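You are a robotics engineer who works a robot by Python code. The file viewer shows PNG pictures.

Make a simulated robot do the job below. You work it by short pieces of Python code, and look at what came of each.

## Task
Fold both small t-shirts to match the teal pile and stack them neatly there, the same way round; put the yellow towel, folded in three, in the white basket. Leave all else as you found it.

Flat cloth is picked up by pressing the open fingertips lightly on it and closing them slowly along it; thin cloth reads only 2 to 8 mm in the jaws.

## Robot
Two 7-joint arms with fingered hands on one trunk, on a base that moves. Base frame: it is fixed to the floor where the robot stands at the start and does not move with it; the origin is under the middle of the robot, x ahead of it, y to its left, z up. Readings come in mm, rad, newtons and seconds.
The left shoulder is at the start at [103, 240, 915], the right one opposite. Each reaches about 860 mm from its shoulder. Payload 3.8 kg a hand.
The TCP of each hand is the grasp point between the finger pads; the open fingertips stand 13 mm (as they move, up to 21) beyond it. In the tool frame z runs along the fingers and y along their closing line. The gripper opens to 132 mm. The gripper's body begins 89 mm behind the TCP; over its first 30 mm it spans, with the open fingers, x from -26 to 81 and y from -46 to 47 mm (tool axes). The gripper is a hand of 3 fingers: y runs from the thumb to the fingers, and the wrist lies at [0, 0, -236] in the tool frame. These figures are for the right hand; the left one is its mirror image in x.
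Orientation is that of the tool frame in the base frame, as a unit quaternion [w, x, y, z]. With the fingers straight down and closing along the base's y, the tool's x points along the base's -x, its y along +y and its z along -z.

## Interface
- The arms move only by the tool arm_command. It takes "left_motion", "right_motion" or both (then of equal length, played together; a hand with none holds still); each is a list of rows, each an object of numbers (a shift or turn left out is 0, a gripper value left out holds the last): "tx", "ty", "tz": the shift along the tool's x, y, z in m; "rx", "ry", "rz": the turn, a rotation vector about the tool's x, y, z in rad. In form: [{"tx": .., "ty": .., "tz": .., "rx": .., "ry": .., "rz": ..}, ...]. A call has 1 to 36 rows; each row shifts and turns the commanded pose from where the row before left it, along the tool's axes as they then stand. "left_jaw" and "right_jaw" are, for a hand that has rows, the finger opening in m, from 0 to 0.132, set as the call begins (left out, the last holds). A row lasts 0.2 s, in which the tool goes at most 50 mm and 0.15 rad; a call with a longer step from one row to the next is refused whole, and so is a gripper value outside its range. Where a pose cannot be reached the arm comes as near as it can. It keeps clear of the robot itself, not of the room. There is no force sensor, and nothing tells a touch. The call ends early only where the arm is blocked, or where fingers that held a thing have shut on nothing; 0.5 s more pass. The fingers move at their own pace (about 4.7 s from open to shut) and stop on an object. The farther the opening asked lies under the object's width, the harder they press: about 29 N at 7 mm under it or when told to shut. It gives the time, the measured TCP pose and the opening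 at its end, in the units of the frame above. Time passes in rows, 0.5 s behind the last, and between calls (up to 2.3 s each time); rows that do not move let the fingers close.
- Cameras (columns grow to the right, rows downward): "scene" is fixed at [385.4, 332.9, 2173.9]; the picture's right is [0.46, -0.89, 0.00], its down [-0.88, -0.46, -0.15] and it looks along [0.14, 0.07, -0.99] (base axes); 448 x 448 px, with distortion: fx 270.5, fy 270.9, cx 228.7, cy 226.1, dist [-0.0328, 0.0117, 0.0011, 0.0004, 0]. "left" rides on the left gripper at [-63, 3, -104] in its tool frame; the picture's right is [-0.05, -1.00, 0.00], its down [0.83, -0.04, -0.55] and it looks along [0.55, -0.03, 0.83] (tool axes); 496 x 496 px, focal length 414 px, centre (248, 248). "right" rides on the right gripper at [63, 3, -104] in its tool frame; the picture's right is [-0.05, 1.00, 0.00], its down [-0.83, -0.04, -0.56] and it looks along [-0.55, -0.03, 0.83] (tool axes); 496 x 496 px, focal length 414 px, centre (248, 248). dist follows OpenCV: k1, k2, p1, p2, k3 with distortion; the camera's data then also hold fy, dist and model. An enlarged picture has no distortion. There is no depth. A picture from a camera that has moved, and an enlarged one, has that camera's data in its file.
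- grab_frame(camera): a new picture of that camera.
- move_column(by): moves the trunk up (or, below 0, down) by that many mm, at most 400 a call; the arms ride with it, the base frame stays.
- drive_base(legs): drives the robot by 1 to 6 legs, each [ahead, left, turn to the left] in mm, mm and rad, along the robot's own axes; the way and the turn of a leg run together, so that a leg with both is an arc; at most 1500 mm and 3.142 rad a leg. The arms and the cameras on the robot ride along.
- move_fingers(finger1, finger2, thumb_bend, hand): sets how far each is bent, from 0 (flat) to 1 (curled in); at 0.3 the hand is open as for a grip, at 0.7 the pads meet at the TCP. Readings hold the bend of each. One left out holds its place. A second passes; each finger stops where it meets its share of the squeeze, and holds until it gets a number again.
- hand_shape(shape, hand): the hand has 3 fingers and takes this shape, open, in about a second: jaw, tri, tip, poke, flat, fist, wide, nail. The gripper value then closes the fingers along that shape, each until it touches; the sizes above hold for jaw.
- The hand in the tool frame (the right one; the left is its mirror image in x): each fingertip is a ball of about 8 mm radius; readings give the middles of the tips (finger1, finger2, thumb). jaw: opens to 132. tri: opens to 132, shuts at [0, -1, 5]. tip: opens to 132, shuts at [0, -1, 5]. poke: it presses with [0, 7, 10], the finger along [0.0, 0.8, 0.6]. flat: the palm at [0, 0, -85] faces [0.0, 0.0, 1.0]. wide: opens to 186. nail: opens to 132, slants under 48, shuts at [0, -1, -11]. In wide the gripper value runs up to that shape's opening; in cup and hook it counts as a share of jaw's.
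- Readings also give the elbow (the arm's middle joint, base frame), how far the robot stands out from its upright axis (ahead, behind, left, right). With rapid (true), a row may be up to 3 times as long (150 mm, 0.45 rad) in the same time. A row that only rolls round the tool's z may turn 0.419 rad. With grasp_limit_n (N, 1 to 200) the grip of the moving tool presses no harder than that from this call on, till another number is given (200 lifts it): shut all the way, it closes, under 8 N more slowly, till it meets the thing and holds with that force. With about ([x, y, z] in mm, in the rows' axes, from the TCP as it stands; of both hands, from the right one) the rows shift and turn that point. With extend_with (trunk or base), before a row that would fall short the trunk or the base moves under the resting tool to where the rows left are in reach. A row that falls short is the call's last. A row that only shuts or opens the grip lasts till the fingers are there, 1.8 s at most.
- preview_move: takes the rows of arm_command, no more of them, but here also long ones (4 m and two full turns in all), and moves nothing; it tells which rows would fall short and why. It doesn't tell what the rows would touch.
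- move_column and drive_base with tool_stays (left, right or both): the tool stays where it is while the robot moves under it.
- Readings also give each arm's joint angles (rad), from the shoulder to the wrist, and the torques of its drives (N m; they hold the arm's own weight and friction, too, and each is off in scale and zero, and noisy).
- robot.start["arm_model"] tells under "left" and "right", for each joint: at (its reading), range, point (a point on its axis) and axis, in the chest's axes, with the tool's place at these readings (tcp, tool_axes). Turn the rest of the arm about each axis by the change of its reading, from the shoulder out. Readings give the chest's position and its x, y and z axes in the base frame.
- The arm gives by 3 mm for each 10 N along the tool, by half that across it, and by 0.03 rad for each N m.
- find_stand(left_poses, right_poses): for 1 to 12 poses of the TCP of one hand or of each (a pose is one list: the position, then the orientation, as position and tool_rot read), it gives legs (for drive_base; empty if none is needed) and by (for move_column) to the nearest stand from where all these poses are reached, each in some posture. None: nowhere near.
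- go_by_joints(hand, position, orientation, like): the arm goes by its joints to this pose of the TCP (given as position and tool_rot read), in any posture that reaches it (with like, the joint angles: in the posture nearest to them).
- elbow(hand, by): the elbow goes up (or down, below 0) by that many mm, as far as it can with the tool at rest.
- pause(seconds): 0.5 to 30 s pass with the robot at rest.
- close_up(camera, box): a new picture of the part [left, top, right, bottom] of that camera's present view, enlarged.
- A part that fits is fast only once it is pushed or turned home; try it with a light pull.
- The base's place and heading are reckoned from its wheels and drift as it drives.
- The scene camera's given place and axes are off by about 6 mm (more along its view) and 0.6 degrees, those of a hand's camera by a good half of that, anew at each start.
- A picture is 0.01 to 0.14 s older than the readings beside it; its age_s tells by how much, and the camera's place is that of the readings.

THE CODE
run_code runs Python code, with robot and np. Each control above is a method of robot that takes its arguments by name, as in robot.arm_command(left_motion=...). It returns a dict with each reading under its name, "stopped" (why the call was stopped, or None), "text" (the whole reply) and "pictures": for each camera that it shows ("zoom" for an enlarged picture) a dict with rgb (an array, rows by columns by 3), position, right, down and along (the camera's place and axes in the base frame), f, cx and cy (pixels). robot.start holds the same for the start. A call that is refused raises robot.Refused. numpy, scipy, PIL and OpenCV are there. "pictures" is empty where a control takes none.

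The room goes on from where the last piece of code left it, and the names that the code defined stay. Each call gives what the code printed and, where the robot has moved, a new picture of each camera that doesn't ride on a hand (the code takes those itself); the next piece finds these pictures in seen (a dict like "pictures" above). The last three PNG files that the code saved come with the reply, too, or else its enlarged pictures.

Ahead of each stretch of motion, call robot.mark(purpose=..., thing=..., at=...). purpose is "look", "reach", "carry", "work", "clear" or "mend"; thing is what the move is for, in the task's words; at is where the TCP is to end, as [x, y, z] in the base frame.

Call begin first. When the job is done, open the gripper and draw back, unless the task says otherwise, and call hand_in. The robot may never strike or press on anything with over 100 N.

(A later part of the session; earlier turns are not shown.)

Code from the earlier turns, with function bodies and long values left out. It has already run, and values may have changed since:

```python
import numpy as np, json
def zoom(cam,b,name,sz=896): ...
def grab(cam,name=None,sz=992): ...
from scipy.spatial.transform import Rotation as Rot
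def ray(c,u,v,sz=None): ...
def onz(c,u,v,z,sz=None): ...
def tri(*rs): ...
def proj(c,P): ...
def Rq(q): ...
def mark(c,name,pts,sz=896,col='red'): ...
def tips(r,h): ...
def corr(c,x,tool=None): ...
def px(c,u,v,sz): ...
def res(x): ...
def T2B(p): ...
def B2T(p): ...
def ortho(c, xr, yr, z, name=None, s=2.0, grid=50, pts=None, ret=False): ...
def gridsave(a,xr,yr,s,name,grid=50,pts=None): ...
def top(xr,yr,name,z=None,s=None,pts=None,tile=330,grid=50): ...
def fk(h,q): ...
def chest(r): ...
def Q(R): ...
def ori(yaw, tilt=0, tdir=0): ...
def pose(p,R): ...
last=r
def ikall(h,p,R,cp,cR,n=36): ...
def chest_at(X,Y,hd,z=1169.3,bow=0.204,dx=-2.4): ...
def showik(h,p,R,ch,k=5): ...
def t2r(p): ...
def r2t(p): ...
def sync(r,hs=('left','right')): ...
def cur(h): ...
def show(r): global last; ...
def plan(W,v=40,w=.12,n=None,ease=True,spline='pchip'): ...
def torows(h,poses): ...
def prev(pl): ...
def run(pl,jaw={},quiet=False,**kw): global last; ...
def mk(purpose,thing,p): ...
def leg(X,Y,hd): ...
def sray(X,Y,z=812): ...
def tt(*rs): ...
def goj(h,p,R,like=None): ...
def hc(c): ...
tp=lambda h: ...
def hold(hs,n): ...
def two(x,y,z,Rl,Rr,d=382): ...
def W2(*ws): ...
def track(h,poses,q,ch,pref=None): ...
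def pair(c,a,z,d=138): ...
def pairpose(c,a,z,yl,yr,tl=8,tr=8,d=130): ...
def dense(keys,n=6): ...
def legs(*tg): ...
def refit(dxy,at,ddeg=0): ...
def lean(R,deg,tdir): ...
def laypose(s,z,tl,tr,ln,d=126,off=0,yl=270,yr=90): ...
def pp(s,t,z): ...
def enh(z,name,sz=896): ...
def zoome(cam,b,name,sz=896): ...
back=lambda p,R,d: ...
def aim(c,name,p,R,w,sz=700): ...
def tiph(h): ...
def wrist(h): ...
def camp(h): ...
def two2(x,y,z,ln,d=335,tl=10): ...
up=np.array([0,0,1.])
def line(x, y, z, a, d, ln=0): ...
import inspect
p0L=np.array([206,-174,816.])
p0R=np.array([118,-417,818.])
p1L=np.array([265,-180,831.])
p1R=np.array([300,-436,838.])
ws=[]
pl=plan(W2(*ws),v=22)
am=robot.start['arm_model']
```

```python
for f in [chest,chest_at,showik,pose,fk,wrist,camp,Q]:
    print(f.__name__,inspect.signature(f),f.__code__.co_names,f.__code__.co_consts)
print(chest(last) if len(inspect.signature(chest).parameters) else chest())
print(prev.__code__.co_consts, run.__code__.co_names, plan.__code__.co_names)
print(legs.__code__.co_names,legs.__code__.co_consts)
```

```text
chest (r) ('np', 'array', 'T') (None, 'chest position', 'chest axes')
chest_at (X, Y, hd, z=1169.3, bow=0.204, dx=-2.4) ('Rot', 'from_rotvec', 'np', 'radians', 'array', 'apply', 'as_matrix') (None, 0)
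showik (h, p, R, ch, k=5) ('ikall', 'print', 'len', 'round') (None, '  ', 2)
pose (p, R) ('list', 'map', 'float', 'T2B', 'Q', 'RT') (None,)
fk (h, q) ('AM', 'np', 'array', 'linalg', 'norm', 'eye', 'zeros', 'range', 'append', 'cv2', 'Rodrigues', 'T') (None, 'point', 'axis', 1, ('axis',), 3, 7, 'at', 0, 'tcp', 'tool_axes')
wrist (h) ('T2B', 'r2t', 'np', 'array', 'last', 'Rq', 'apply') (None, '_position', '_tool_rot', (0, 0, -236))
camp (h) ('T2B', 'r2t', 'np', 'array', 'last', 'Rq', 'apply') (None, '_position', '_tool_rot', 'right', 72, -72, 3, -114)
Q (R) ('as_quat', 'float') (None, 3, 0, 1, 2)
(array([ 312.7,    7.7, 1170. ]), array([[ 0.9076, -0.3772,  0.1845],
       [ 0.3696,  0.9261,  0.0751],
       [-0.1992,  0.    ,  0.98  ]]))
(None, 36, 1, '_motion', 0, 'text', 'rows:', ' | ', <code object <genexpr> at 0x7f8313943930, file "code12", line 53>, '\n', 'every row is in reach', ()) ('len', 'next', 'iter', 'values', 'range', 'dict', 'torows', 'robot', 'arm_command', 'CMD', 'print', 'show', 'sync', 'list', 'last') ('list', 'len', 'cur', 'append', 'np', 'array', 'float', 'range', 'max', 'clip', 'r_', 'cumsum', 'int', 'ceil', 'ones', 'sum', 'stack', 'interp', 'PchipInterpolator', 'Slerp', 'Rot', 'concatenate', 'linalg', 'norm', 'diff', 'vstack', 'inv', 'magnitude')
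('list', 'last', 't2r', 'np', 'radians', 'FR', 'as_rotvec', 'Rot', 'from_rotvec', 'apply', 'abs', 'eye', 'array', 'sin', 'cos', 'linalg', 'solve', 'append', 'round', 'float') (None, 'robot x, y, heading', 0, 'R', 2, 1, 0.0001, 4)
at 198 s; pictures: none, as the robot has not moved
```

```python
print(pp(0,50,870),pp(100,0,870))
def hp(c,a,z,d,tl=6,tr=6,yl=None,yr=None,ln=0,lnd=None):
    # hand pair: c centre, a = direction (deg) from right(near) hand to left(far) hand
    u=np.array([np.cos(np.radians(a)),np.sin(np.radians(a)),0]);c=np.array([c[0],c[1],z])
    RL=lean(ori(a+90 if yl is None else yl),tl,a+180); RR=lean(ori(a+90 if yr is None else yr),tr,a)
    if ln: RL=lean(RL,abs(ln),a+90 if ln>0 else a-90);RR=lean(RR,abs(ln),a+90 if ln>0 else a-90)
    return ((c+u*d/2,RL),(c-u*d/2,RR))
K={'hem':hp((322,-175),-3,815,115),'hemlay':hp(pp(-65,0,0),11.5,890,115),'sh':hp(pp(215,0,0),11.5,815,130),'shlay':hp(pp(-85,0,0),11.5,905,130)}
for k,v in K.items(): print(k,v[0][0].round(),v[1][0].round(),v[0][1].apply([0,0,1]).round(2),v[1][1].apply([0,0,1]).round(2))
def shd(X,Y,hd,h,p,R):
    cp,cR=chest_at(X,Y,hd); cR=np.array(cR)
    s=cp+cR@np.array([20,235 if h=='left' else -235,19]); w=p+R.apply([0,0,-236])
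    return np.linalg.norm(w-s)
print('now',[shd(-213,-288,0,h,*cur(h)) for h in ['left','right']])
print('ref',shd(-213,-288,0,'left',np.array([430,-50,815.]),ori(180)))
best=[]
for X in range(-330,-185,5):
  for Y in range(-100,300,5):
    if np.hypot(X-27,Y+35)<312 or X>-192: continue
    for hd in range(-60,11,5):
        d=[shd(X,Y,hd,h,*K[k][i]) for k in K for i,h in enumerate(['left','right'])]
        best.append((max(d),X,Y,hd,np.round(d)))
best.sort(key=lambda t:t[0])
for b in best[:8]: print(b)
```

```text
[335.99623523 187.96839672 870.        ] [306.93679344  80.00752954 870.        ]
hem [ 379. -178.  815.] [ 265. -172.  815.] [-0.1   0.01 -0.99] [ 0.1  -0.01 -0.99]
hemlay [330. 253. 890.] [218. 230. 890.] [-0.1  -0.02 -0.99] [ 0.1   0.02 -0.99]
sh [394. -20. 815.] [266. -46. 815.] [-0.1  -0.02 -0.99] [ 0.1   0.02 -0.99]
shlay [334. 274. 905.] [206. 248. 905.] [-0.1  -0.02 -0.99] [ 0.1   0.02 -0.99]
now [np.float64(547.8142763406579), np.float64(572.1269261214183)]
ref 636.0034552442846
(np.float64(655.2241900504358), -210, 170, -50, array([655., 654., 379., 615., 556., 635., 378., 610.]))
(np.float64(655.7484356479696), -205, 175, -50, array([656., 651., 374., 608., 555., 631., 373., 603.]))
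(np.float64(656.3484459357461), -200, 180, -50, array([656., 648., 370., 602., 554., 626., 369., 597.]))
(np.float64(657.024013343332), -195, 185, -50, array([657., 644., 366., 595., 553., 622., 364., 590.]))
(np.float64(657.716063408972), -215, 165, -50, array([655., 658., 383., 621., 557., 640., 383., 616.]))
(np.float64(658.9280390407974), -210, 175, -50, array([659., 656., 379., 613., 559., 636., 378., 608.]))
(np.float64(659.0149711043548), -215, 170, -50, array([658., 659., 384., 619., 560., 640., 383., 614.]))
(np.float64(659.487249506509), -205, 180, -50, array([659., 652., 375., 607., 558., 631., 374., 601.]))
at 198 s; pictures: none, as the robot has not moved
```

```python
def hyp(p,R,st):
    cp0,cR0=chest_at(-213,-288,0.1); cp1,cR1=st
    A=np.array(cR0)@np.array(cR1).T
    return cp0+A@(np.array(p)-cp1), Rot.from_matrix(A)*R
def longrows(h,poses):
    p,R=cur(h); rows=[]
    for q,S in poses:
        t=R.inv().apply(q-p)/1000; rv=(R.inv()*S).as_rotvec()
        rows.append(dict(tx=t[0],ty=t[1],tz=t[2],rx=rv[0],ry=rv[1],rz=rv[2])); p,R=q,S
    return rows
def hprev(seq,st,full=False):
    L=longrows('left',[hyp(*s[0],st) for s in seq]); R_=longrows('right',[hyp(*s[1],st) for s in seq])
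    t=robot.preview_move(left_motion=L,right_motion=R_)['text']
    return t if full else t[:900]
def seqD(tl=3,tr=9,ln=3):
    return [hp((322,-165),-3,900,115,tl,tr,ln=-ln),hp((322,-165),-3,815,115,tl,tr,ln=-ln),hp((330,-40),5,1000,115,6,6),hp(pp(90,0,0),11.5,1070,115,6,6),hp(pp(-65,0,0),11.5,890,115,6,6),
      hp(pp(100,0,0),11.5,950,130,6,6),hp(pp(215,0,0),11.5,815,130,6,6),hp(pp(100,0,0),11.5,1050,130,6,6),hp(pp(-85,0,0),11.5,905,130,6,6)]
for st in [(-205,175,-50),(-200,180,-42)]:
    for ch in [chest_at(*st),chest_at(*st,z=1090,bow=0.35,dx=24)]:
        print(st,hprev(seqD(),ch)); print()
```

```text
(-205, 175, -50) right hand would fall short: row 5, 9 (row 5: joint 2 at its end (1 is at the shoulder); short by 40.0 mm and 0.0 rad; the last pose is in reach with the trunk moved by -200.0 mm; with extend_with the robot looks for a place from which the rows are in reach)
left fingertips at the last pose, as now bent (base frame): [[386.0, 561.0, 900.0], [384.0, 537.0, 902.0], [395.0, 548.0, 903.0]]
right fingertips at the last pose, as now bent (base frame): [[365.0, 410.0, 899.0], [370.0, 433.0, 902.0], [380.0, 420.0, 902.0]]

(-205, 175, -50) every row is in reach
left fingertips at the last pose, as now bent (base frame): [[385.0, 561.0, 1017.0], [383.0, 537.0, 1018.0], [394.0, 548.0, 1021.0]]
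right fingertips at the last pose, as now bent (base frame): [[365.0, 410.0, 1006.0], [369.0, 433.0, 1010.0], [380.0, 420.0, 1011.0]]

(-200, 180, -42) left hand would fall short: row 1, 2 (row 1: the arm is stretched; short by 17.0 mm and 0.087 rad; another posture of the arm reaches the last pose; with extend_with the robot looks for a place from which the rows are in reach)
left fingertips at the last pose, as now bent (base frame): [[465.0, 540.0, 900.0], [460.0, 516.0, 902.0], [472.0, 526.0, 903.0]]
right fingertips at the last pose, as now bent (base frame): [[423.0, 393.0, 900.0], [431.0, 415.0, 902.0], [440.0, 401.0, 902.0]]

(-200, 180, -42) every row is in reach
left fingertips at the last pose, as now bent (base frame): [[463.0, 539.0, 1027.0], [458.0, 515.0, 1027.0], [470.0, 525.0, 1030.0]]
right fingertips at the last pose, as now bent (base frame): [[422.0, 392.0, 1013.0], [430.0, 415.0, 1018.0], [438.0, 400.0, 1018.0]]
at 198 s; pictures: scene
```

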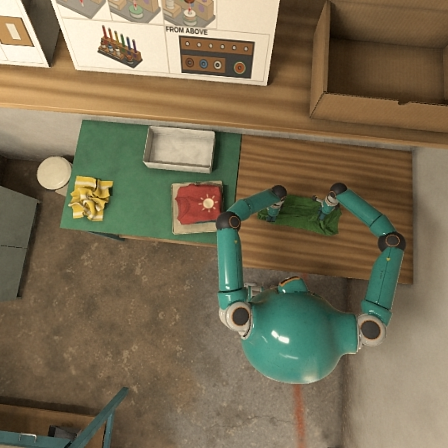

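```python
a0,Ra0=cur('left'); b0,Rb0=cur('right')
keys=[((a0+[1,0,-1],ori(183,12,180)),(b0+[1,0,0],ori(-17,12,180))),
      ((a0+[2,0,-2],ori(183,9,180)),(b0+[2,-1,0],ori(-17,9,180))),
      ((a0+[4,0,-2],ori(183,6,180)),(b0+[4,-2,0],ori(-17,6,180))),
      ((a0+[9,0,-2],ori(183,4,180)),(b0+[8,-5,0],ori(-17,4,180))),
      ((a0+[17,0,-1],ori(183,2,180)),(b0+[14,-10,1],ori(-17,2,180))),
      ((a0+[26,0,2],ori(183)),(b0+[21,-15,4],ori(-17))),
      ((a0+[35,0,10],ori(183)),(b0+[27,-20,12],ori(-17))),
      ((a0+[42,2,26],ori(182)),(b0+[31,-23,28],ori(-15))),
      ((a0+[46,8,52],ori(179)),(b0+[33,-22,54],ori(-10))),
      ((a0+[48,18,82],ori(174)),(b0+[33,-16,84],ori(-4))),
      ((a0+[49,28,104],ori(170)),(b0+[33,-10,104],ori(1)))]
pl={'left':[k[0] for k in keys],'right':[k[1] for k in keys]}
print(type(plan(W2(*keys))['left']), plan(W2(*keys))['left'][0])
```

```text
<class 'list'> (array([ 265.69027079, -180.        ,  830.30972921]), Rotation.from_matrix(array([[ 5.10091005e-02, -9.73311619e-01, -2.23746650e-01],
                            [-9.98629535e-01, -5.23359562e-02,  6.93889390e-17],
                            [-1.17099949e-02,  2.23440013e-01, -9.74647340e-01]])))
at 198 s; pictures: none, as the robot has not moved
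```

```python
if prev(pl):
    mk('clear','green t-shirt',keys[-1][0][0])
    r=run(pl,jaw={'left':40,'right':40})
    im=top((100,520),(-620,-50),'t1.png',z=812)
    cL=grab('left','aL.png',800); cR=grab('right','aR.png',800)
```

```text
11 rows: every row is in reach
t 201.0 stopped None
left [ 313.  -152.3  934.9] err [-1.  -0.3 -0.1] y [-0.99  0.17  0.  ] z [-0. -0. -1.] open 40.7 elb [ 121.   54. 1272.]
    q [1.965, 0.841, -1.833, 1.484, -1.204, 1.19, 0.745] tau [16.7, 3.04, 6.85, -2.29, -0.11, -0.05, 0.0] tips [[-11.7, 27.5, 5.1], [12.0, 28.3, 5.1], [-0.3, -28.4, 4.7]]
right [ 333.4 -445.2  943.5] err [0.4 0.8 1.5] y [1.   0.02 0.  ] z [ 0. -0. -1.] open 40.6 elb [ 119. -640. 1257.]
    q [1.897, 0.883, -1.733, 1.408, 1.888, -1.278, 0.822] tau [16.91, 5.28, 6.31, -1.24, -0.02, -0.02, 0.14] tips [[11.5, 27.4, 5.9], [-11.9, 27.3, 4.9], [-0.1, -29.0, 4.2]]
base [-213. -288.] 0.1 chest z 1169.1
at 201 s; pictures: scene, t1.png, aL.png, aR.png
```

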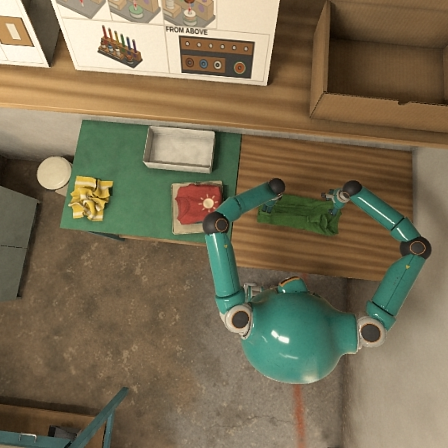

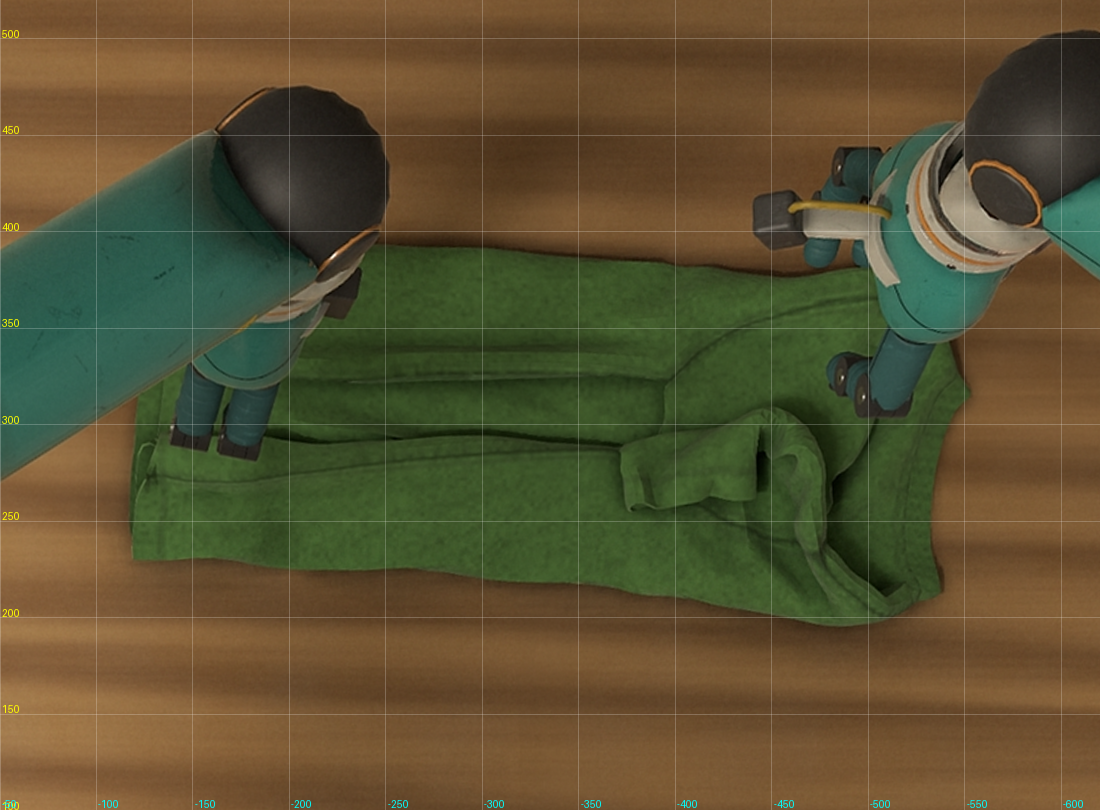

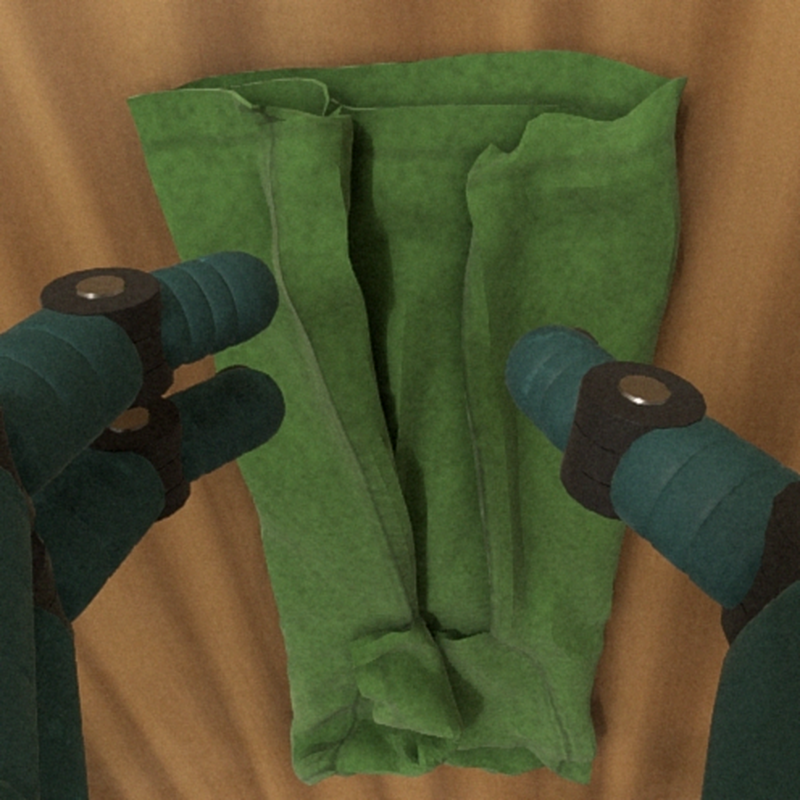

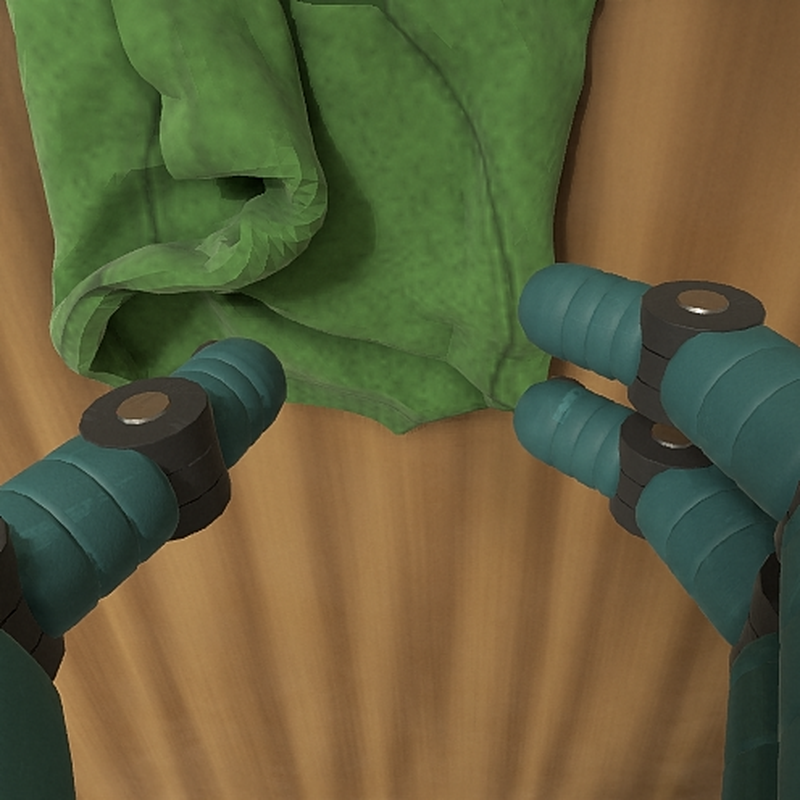

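```python
im=top((130,450),(0,360),'t2.png',z=872,grid=25)
def seqD(tl=5,tr=6,ln=0):
    return [hp((318,-165),-3,900,118,tl,tr,ln=-ln),hp((318,-165),-3,815,118,tl,tr,ln=-ln),hp((330,-40),5,1000,118,6,6),hp(pp(90,0,0),11.5,1060,118,6,6),hp(pp(-65,0,0),11.5,890,118,6,6),
      hp(pp(100,0,0),11.5,950,130,6,6),hp(pp(215,0,0),11.5,815,130,6,6),hp(pp(100,0,0),11.5,1060,130,6,6),hp(pp(-85,0,0),11.5,905,130,6,6)]
for st in [(-205,188,-42),(-205,188,-46)]:
    for ch in [chest_at(*st,z=1090,bow=0.35,dx=24),chest_at(*st,z=1060,bow=0.40,dx=33),chest_at(*st,z=1020,bow=0.48,dx=45)]:
        print(st,hprev(seqD(),ch).split('left fingertips')[0])
```

```text
(-205, 188, -42) left hand would fall short: row 1, 2, 3, 4, 5, 6, 7, 8, 9 (row 1: the arm is stretched; short by 5.0 mm and 0.017 rad; another posture of the arm reaches the last pose; with extend_with the robot looks for a place from which the rows are in reach)
right hand would fall short: row 3, 4, 5, 6, 7, 8, 9 (row 3: the arm would meet the other arm; short by 70.0 mm and 0.052 rad; the last pose is in reach with the trunk moved by -200.0 mm; with extend_with the robot looks for a place from which the rows are in reach)

(-205, 188, -42) every row is in reach

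(-205, 188, -42) every row is in reach

(-205, 188, -46) every row is in reach

(-205, 188, -46) every row is in reach

(-205, 188, -46) every row is in reach
at 201 s; pictures: scene, t2.png
```

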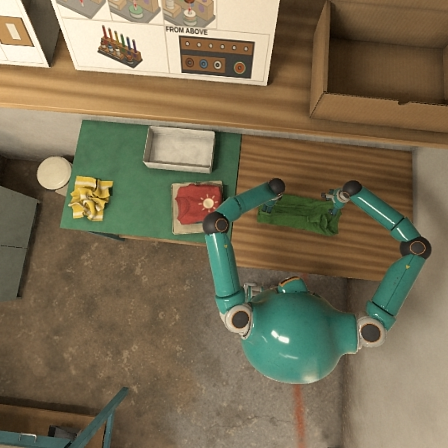

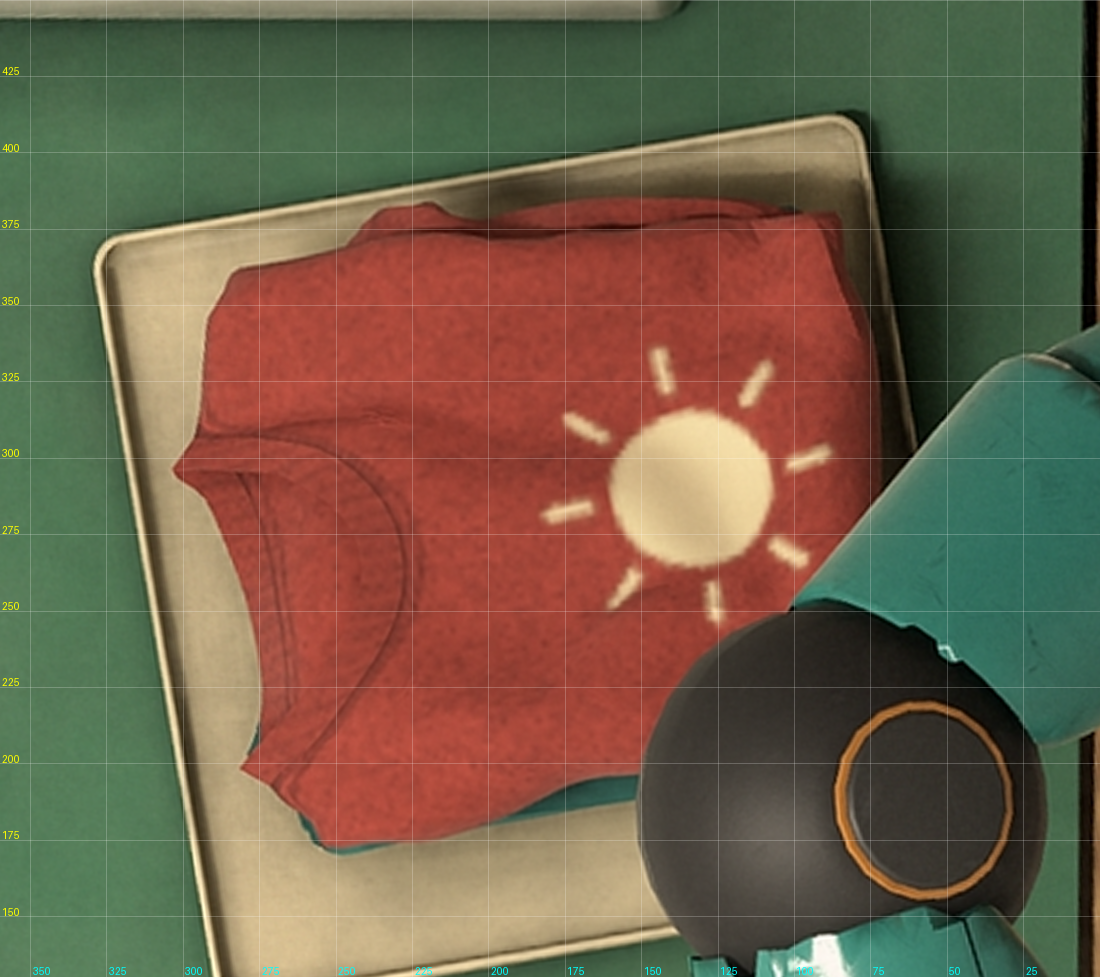

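```python
ST=(-205,188,-44)
hov=hp((290,-140),-3,1010,124,6,6)
tg=[hyp(*hov[i],chest_at(*ST)) for i in range(2)]
print([t[0].round() for t in tg])
pl=plan(W2(tuple(tg)),v=45,w=0.15)
if prev(pl):
    mk('reach','green t-shirt hem',hp((318,-165),-3,815,118)[0][0])
    r=run(pl,jaw={'left':50,'right':50})
    r=robot.drive_base(legs=legs((-335,0,-18),ST));sync(r);show(r)
```

```text
[array([ 417., -138., 1010.]), array([ 324., -220., 1010.])]
18 rows: every row is in reach
t 204.9 stopped None
left [ 417.  -139.1 1010.3] err [-0.4 -0.8  0.3] y [-0.66  0.75 -0.  ] z [-0.08 -0.07 -0.99] open 49.8 elb [ 147.  -48. 1233.]
    q [1.906, 0.497, -1.648, 0.469, -1.091, 1.627, -0.504] tau [18.68, 3.3, 3.77, -2.91, 0.06, 0.06, -0.08] tips [[-11.9, 33.1, 5.0], [11.5, 32.7, 5.0], [0.1, -33.6, 3.8]]
right [ 324.6 -219.4 1011.1] err [0.6 0.4 1.1] y [-0.66  0.75 -0.  ] z [ 0.08  0.07 -0.99] open 49.6 elb [ 143. -485. 1253.]
    q [1.976, 0.407, -1.461, 1.096, 1.801, -1.426, -1.197] tau [17.46, 6.36, 6.06, -0.72, -0.14, 0.21, 0.07] tips [[12.4, 33.6, 5.3], [-11.8, 32.6, 4.0], [0.2, -33.9, 4.0]]
base [-213. -288.] 0.1 chest z 1169.9
t 210.2 stopped None
left [ 351.7 -128.8 1010.4] err [0. 0. 0.] y [0.04 1.   0.  ] z [-0.11  0.   -0.99] open 49.8 elb [ 222.  126. 1234.]
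    q [1.906, 0.503, -1.648, 0.48, -1.091, 1.623, -0.499] tau [18.49, 3.87, 3.79, -2.38, 0.02, -0.06, -0.03] tips [[-11.9, 33.1, 5.0], [11.5, 32.7, 5.0], [0.1, -33.6, 3.8]]
right [ 228.9 -122.7 1011.3] err [0. 0. 0.] y [0.05 1.   0.  ] z [ 0.11 -0.   -0.99] open 49.6 elb [ -86. -189. 1253.]
    q [1.976, 0.408, -1.463, 1.1, 1.801, -1.426, -1.192] tau [16.93, 6.01, 5.78, -1.16, -0.04, 0.16, 0.06] tips [[12.4, 33.6, 5.3], [-11.8, 32.6, 4.0], [0.2, -33.9, 4.0]]
base [-206.  205.] -43.9 chest z 1169.9
at 210 s; pictures: scene
```

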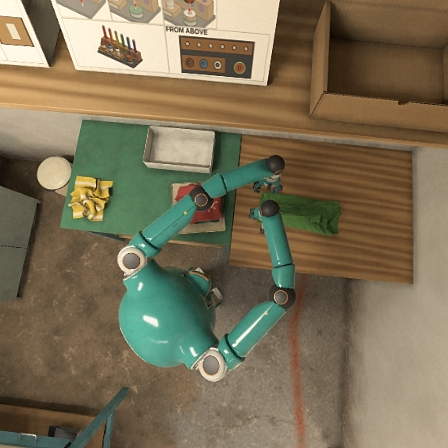

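```python
r=robot.move_column(by=-125);sync(r);show(r)
print(r['chest position'],r['chest axes'],r['robot x, y, heading'],r['stands out'])
cL=grab('left','aL.png',900); cR=grab('right','aR.png',900)
im=top((100,520),(-620,-0),'t1.png',z=812)
```

```text
t 212.3 stopped None
left [ 352.6 -128.6  886.9] err [0. 0. 0.] y [ 0.04  1.   -0.  ] z [-0.1   0.   -0.99] open 49.8 elb [ 314.  161. 1091.]
    q [2.11, 0.857, -1.316, 1.072, -1.365, 1.679, -0.15] tau [17.05, 2.48, 6.95, -0.95, 0.06, -0.09, -0.1] tips [[-11.9, 33.1, 5.0], [11.5, 32.7, 5.0], [0.1, -33.6, 3.8]]
right [ 229.2 -122.7  887.2] err [0. 0. 0.] y [0.05 1.   0.  ] z [ 0.1  -0.   -0.99] open 49.6 elb [ -51. -241. 1024.]
    q [1.97, 0.445, -0.908, 1.379, 1.335, -1.84, -0.995] tau [16.57, 3.83, 6.13, 1.58, -0.08, 0.23, -0.01] tips [[12.4, 33.6, 5.3], [-11.8, 32.6, 4.0], [0.2, -33.9, 4.0]]
base [-206.  205.] -43.9 chest z 1039.8
[186.3, 447.5, 1039.8] [[0.8059, -0.3213, -0.4972], [0.3704, 0.9289, 0.0001], [0.4618, -0.1843, 0.8676]] [139.3, 466.4, -0.382] [710.0, 280.0, 390.0, 300.0]
at 212 s; pictures: scene, aL.png, aR.png, t1.png
```

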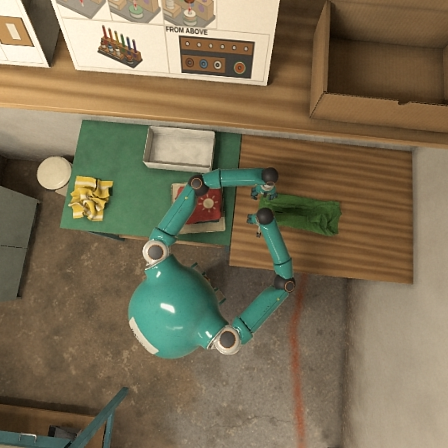

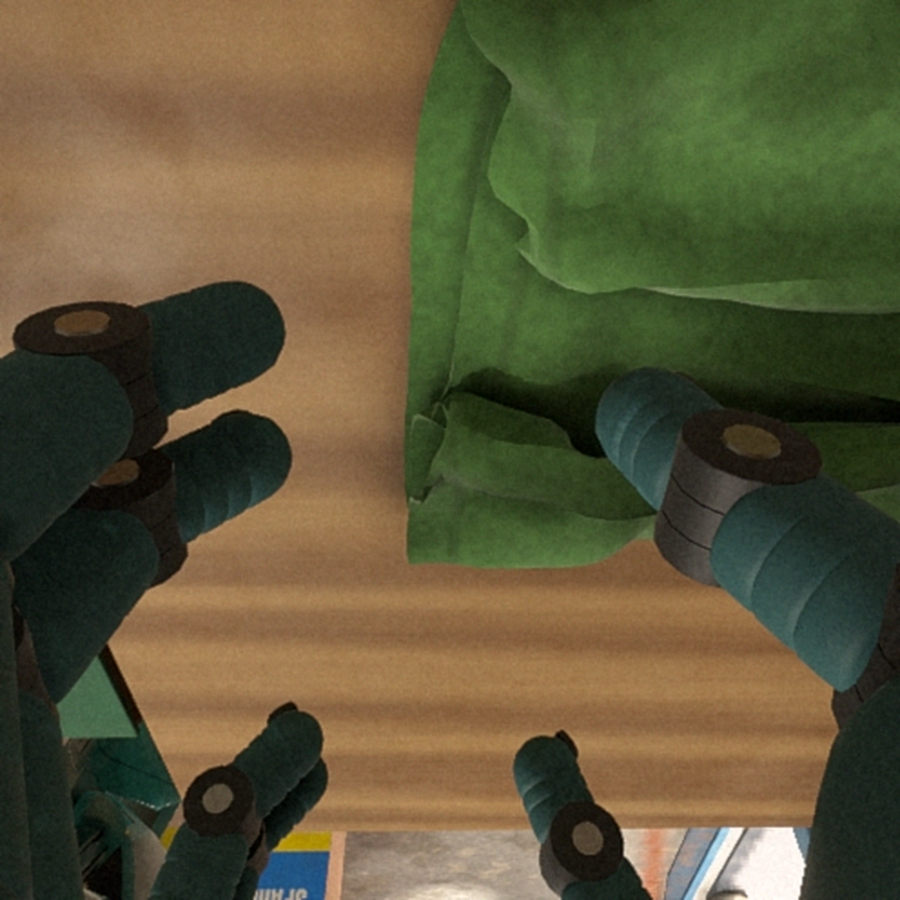

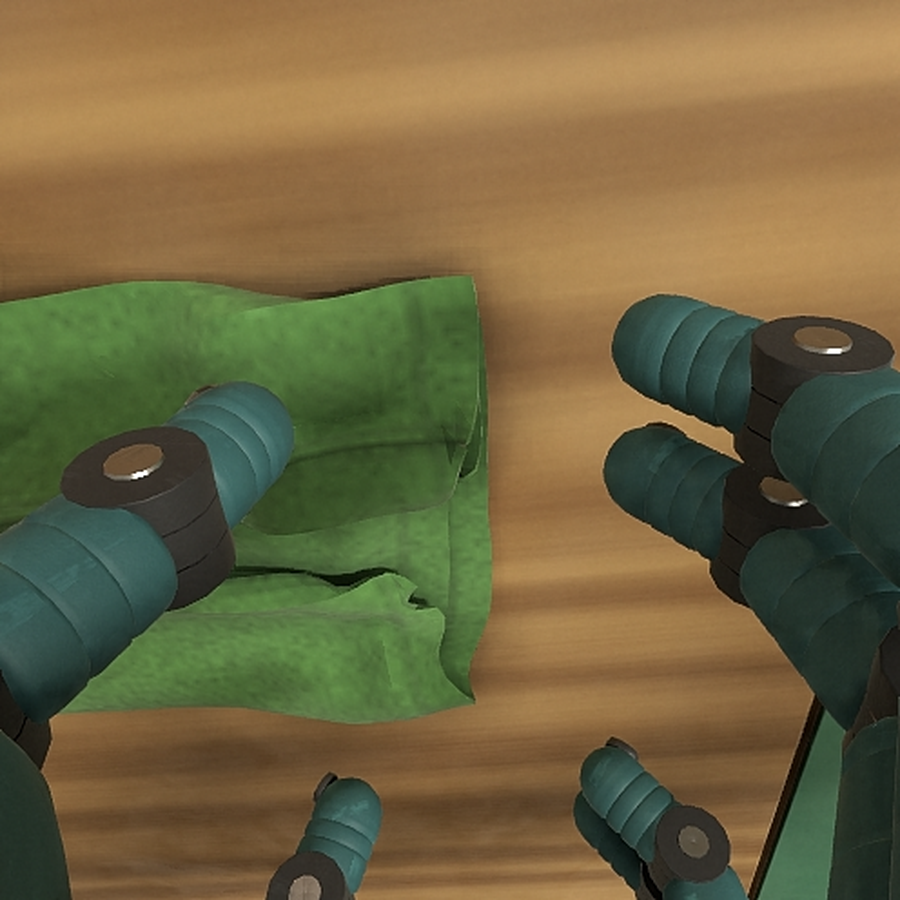

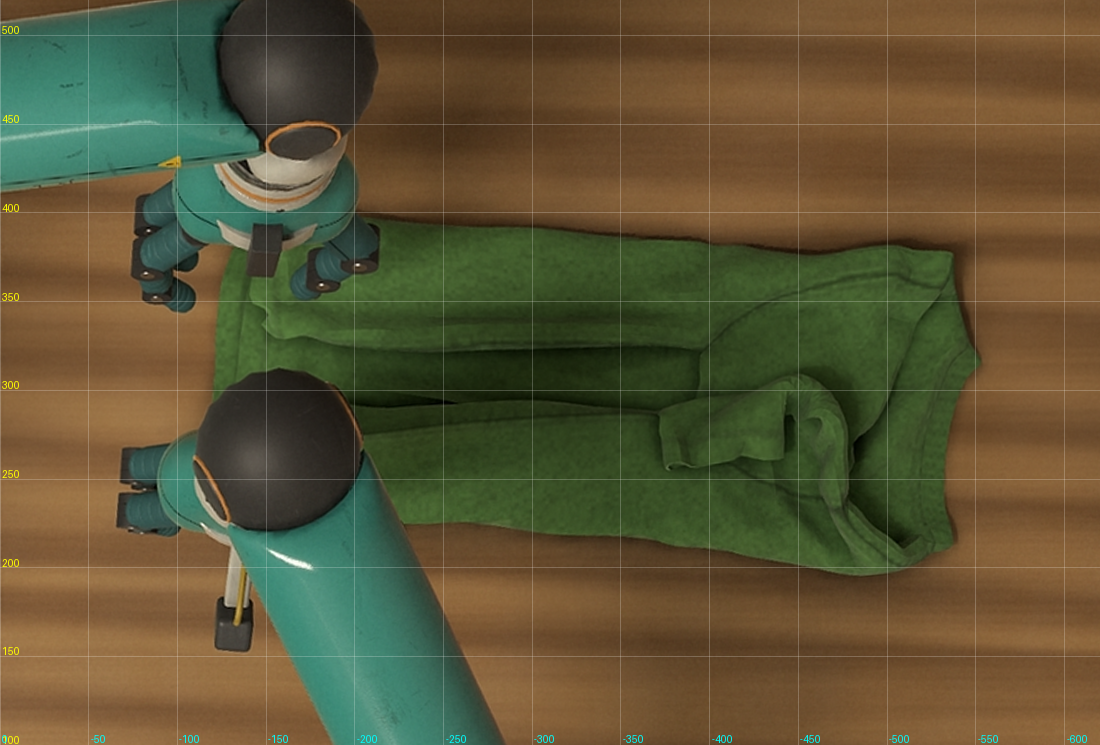

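```python
print('near corner',tt(ray(cL,408,561,900),ray(cR,472,277,900)))
print('flap1 corner',tt(ray(cL,518,251,900),ray(cR,408,598,900)))
for z in [806,812]:
    print(z,'L near',B2T(onz(cL,408,561,z,900)).round(1),'R near',B2T(onz(cR,472,277,z,900)).round(1),'R far',B2T(onz(cR,475,703,z,900)).round(1))
print('front edge',B2T(onz(cL,200,833,801,900)).round(1),B2T(onz(cL,780,826,801,900)).round(1))
print('table left edge (R)',B2T(onz(cR,812,705,801,900)).round(1),B2T(onz(cR,748,898,801,900)).round(1))
print('table left edge (L)',B2T(onz(cL,104,646,801,900)).round(1))
sc=hc
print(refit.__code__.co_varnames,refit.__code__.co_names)
```

```text
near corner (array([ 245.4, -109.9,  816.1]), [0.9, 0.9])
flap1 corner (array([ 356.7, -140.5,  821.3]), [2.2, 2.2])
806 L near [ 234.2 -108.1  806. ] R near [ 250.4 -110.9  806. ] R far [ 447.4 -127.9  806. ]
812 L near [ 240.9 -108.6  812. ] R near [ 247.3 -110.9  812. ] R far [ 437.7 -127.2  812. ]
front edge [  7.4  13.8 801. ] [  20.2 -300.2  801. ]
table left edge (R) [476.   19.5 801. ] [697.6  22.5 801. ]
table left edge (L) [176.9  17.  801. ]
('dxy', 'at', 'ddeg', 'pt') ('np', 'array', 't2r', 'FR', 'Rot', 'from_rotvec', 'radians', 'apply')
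at 212 s; pictures: none, as the robot has not moved
```

```python
def ttips(h):
    p=np.array(last[h+'_position']);R=Rq(last[h+'_tool_rot'])
    return np.array([r2t(p+R.apply(t)) for t in last[h+'_fingertips']])
print(ttips('left').round(1),ttips('right').round(1))
im=top((180,420),(-230,-30),'t2.png',z=882,grid=10)
```

```text
[[ 365.3  -96.1  880.6]
 [ 342.1  -95.4  883. ]
 [ 350.6 -162.2  883.2]] [[ 219.2  -88.5  880.7]
 [ 243.   -90.8  884.5]
 [ 227.6 -156.5  883.1]]
at 212 s; pictures: t2.png
```

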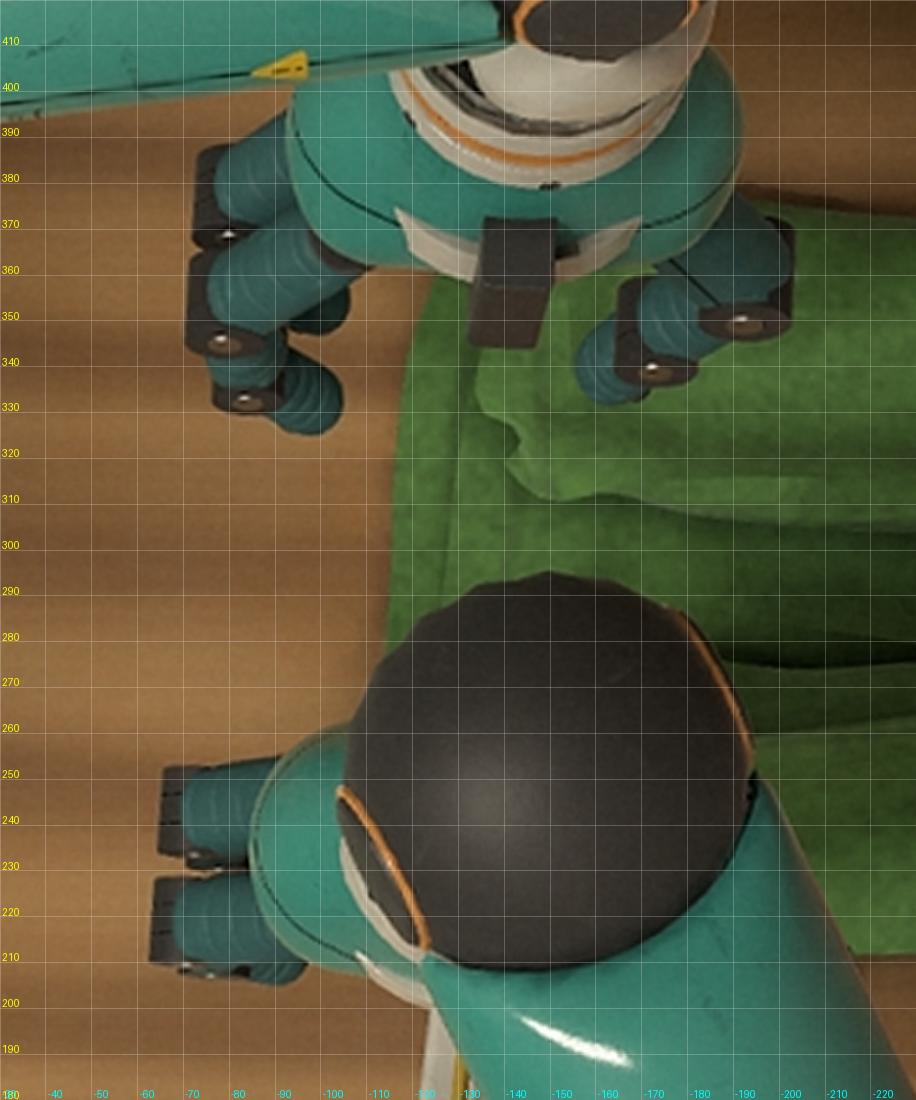

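```python
refit((10,3),(290,-130),0); sync(last)
print(cur('left')[0],cur('right')[0])
H0=hp((312,-166),-4,816,116,6,6)
H1=hp((309,-161),-4,842,117,6,6)
pl=plan(W2(H1,H0),v=22)
if prev(pl):
    mk('reach','green t-shirt hem',H0[0][0])
    r=run(pl,jaw={'left':44,'right':44})
    cL=grab('left','aL.png',800); cR=grab('right','aR.png',800)
```

```text
[ 342.55523366 -131.63725127  886.9       ] [ 219.16679931 -125.67954477  887.2       ]
7 rows: every row is in reach
t 214.1 stopped None
left [ 368.8 -169.4  818.4] err [-1.1  0.6  2.4] y [ 0.07  1.   -0.  ] z [-0.11  0.01 -0.99] open 44.0 elb [ 269.  100. 1052.]
    q [2.053, 0.627, -1.351, 0.649, -1.419, 1.606, -0.4] tau [15.84, 2.16, 3.81, 0.34, -0.03, -0.26, 0.03] tips [[-11.9, 30.0, 5.0], [11.9, 30.2, 6.0], [0.3, -29.8, 4.2]]
right [ 254.7 -160.5  820.7] err [0.6 1.5 4.7] y [0.07 1.   0.  ] z [ 0.11 -0.01 -0.99] open 44.1 elb [ -55. -236. 1005.]
    q [1.937, 0.408, -1.018, 1.161, 1.288, -1.66, -1.152] tau [12.12, 3.86, 3.44, 0.77, -0.39, -0.05, 0.03] tips [[11.4, 30.4, 5.1], [-12.3, 29.5, 4.8], [-0.1, -31.7, 4.1]]
base [-216.  202.] -43.9 chest z 1039.1
at 214 s; pictures: scene, aL.png, aR.png
```

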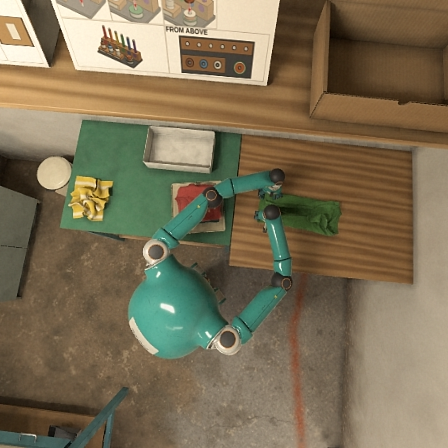

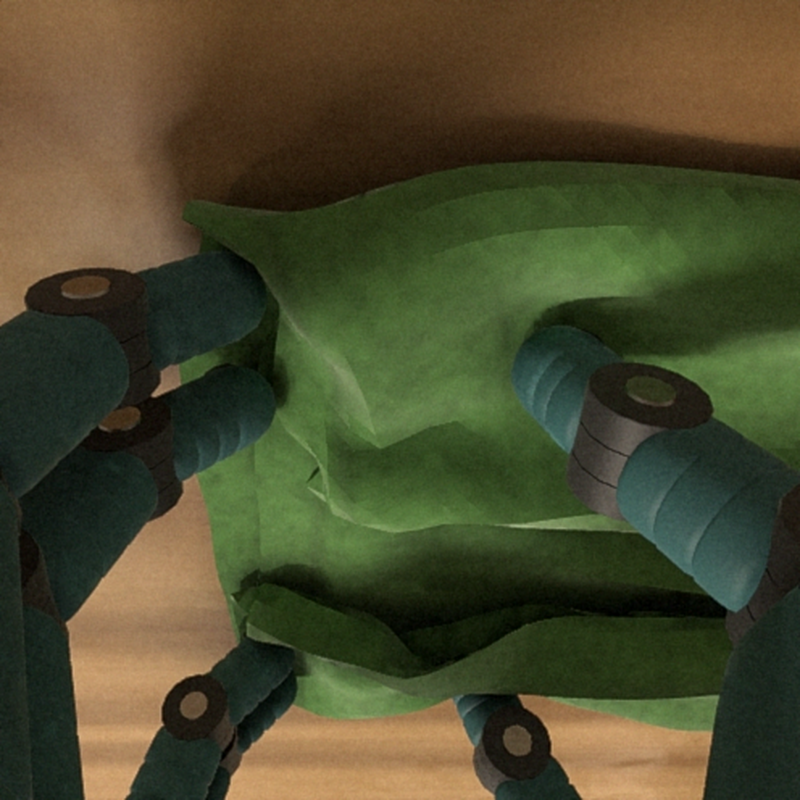

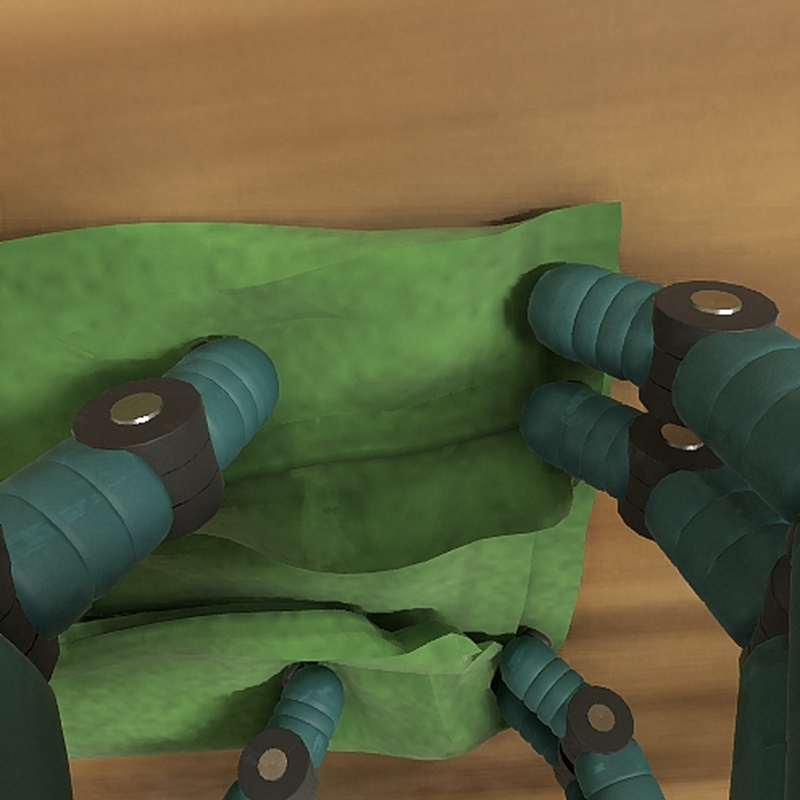

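```python
a,Ra=cur('left');b,Rb=cur('right')
pl={'left':[(a,Ra)],'right':[(b,Rb)]}
r=run(pl,jaw={'left':0,'right':0})
cL=grab('left','aL.png',800); cR=grab('right','aR.png',800)
im=top((100,520),(-620,-0),'t1.png',z=812)
```

```text
t 217.1 stopped None
left [ 368.6 -170.4  818.2] err [-1.2 -0.3  2.2] y [ 0.07  1.   -0.01] z [-0.11  0.   -0.99] open 5.0 elb [ 271.  101. 1052.]
    q [2.053, 0.63, -1.349, 0.654, -1.417, 1.602, -0.4] tau [15.06, 2.68, 3.42, -0.88, -0.29, 0.05, -0.04] tips [[-11.3, 2.6, 4.7], [12.1, 0.3, 5.0], [0.2, -18.7, 2.3]]
right [ 255.1 -160.9  820.3] err [0.9 1.  4.3] y [0.07 1.   0.  ] z [ 0.11 -0.01 -0.99] open 3.5 elb [ -55. -236. 1005.]
    q [1.937, 0.408, -1.019, 1.162, 1.283, -1.66, -1.15] tau [12.8, 4.07, 3.14, 1.17, -0.17, -0.3, 0.08] tips [[12.0, 8.1, 3.9], [-11.6, 9.3, 5.7], [0.0, -10.5, 3.4]]
base [-216.  202.] -43.9 chest z 1038.9
at 219 s; pictures: scene, aL.png, aR.png, t1.png
```

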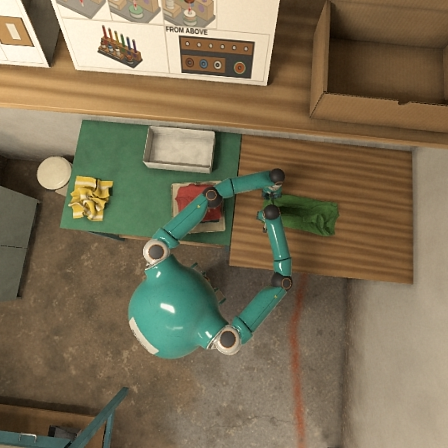

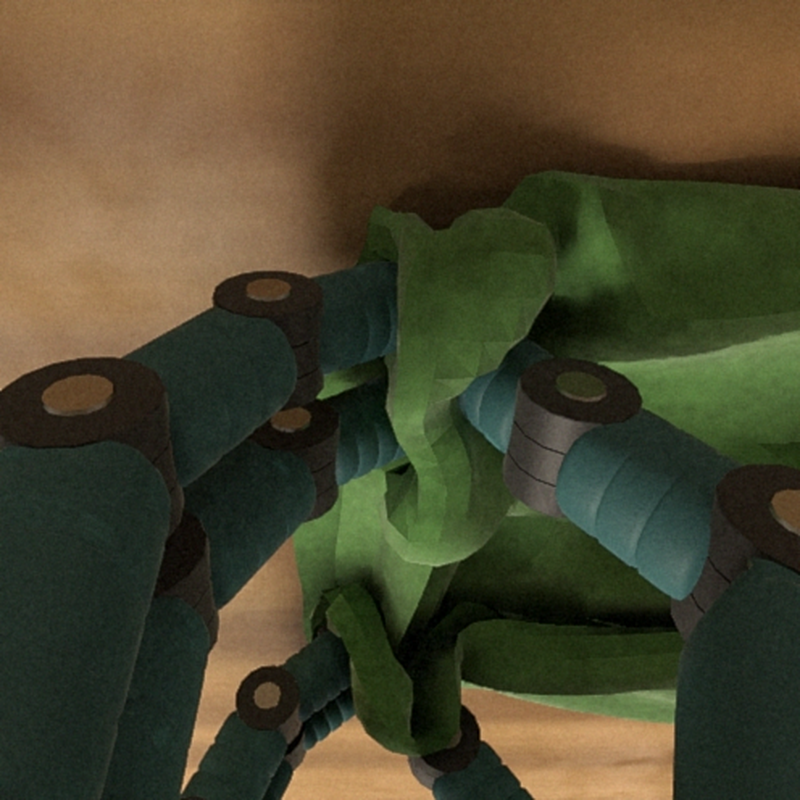

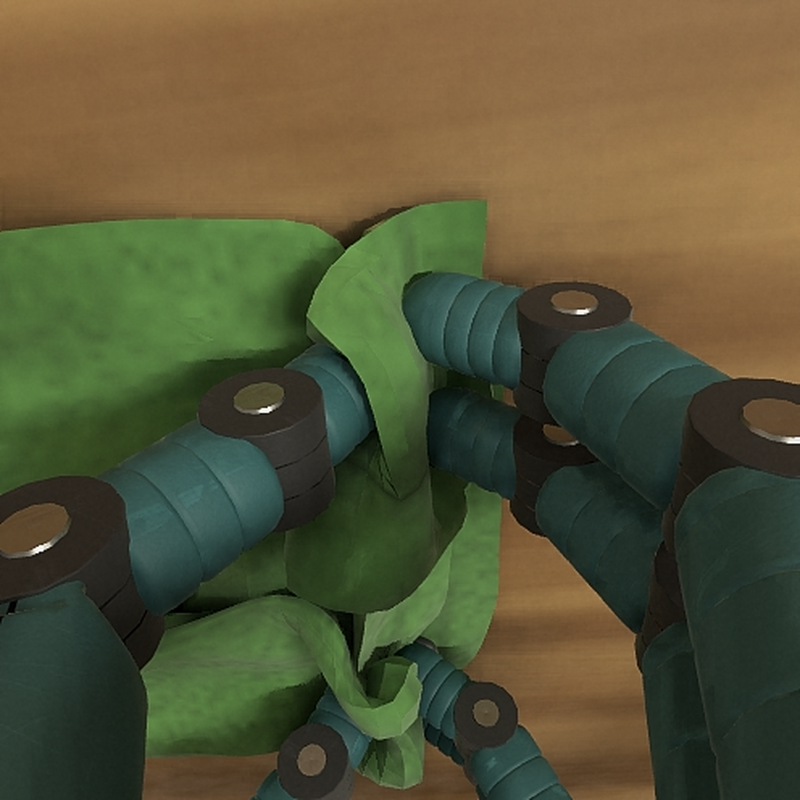

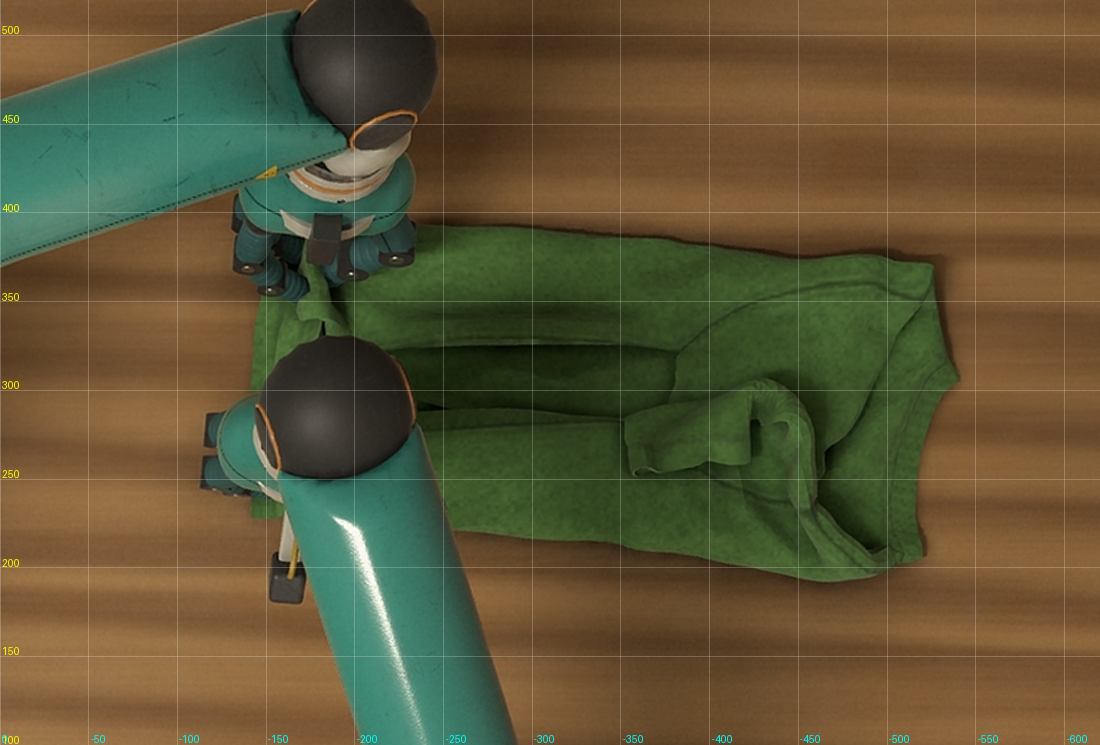

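```python
def hs_(s,t,z,a,d=115,tl=6,tr=6,ln=0): return hp(pp(s,t,0),a,z,d,tl,tr,ln=ln)
keys=[hs_(334,-41,845,-2),hs_(275,-10,910,7),hs_(190,9,968,13),hs_(100,6,1000,13,ln=5)]
rest=[hs_(45,0,990,12.5,ln=8),hs_(-5,-3,950,12.5,ln=10),hs_(-34,-3,895,12.5,ln=12)]
print(prev(plan(W2(*(keys+rest)),v=30)))
pl=plan(W2(*keys),v=26)
if prev(pl):
    mk('carry','green t-shirt to the teal pile',rest[-1][0][0])
    r=run(pl)
    cL=grab('left','aL.png',800); cR=grab('right','aR.png',800)
    im=top((100,520),(-320,340),'t1.png',z=812)
```

```text
20 rows: every row is in reach
True
15 rows: every row is in reach
t 222.3 stopped None
left [369.4  94.1 998.9] err [ 0.5 -0.  -1.1] y [-0.22  0.97  0.09] z [-0.12  0.06 -0.99] open 4.5 elb [ 323.  353. 1140.]
    q [2.152, 1.484, -1.204, 1.58, -1.182, 1.944, 0.105] tau [11.97, 1.65, 8.01, -2.28, -0.09, 0.1, -0.02] tips [[-12.5, 2.3, 3.5], [12.1, 0.3, 5.0], [0.7, -17.9, 3.4]]
right [257.1  68.8 998.5] err [ 0.3  0.6 -1.5] y [-0.23  0.97  0.08] z [ 0.08  0.11 -0.99] open 3.6 elb [   2. -105. 1124.]
    q [2.374, 0.072, -0.922, 0.962, 1.571, -1.817, -1.115] tau [14.97, 6.76, 5.56, 1.06, 0.13, -0.1, 0.0] tips [[12.0, 8.1, 3.9], [-11.6, 9.3, 5.7], [0.5, -9.3, 2.2]]
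base [-216.  202.] -43.9 chest z 1041.5
at 223 s; pictures: scene, aL.png, aR.png, t1.png
```

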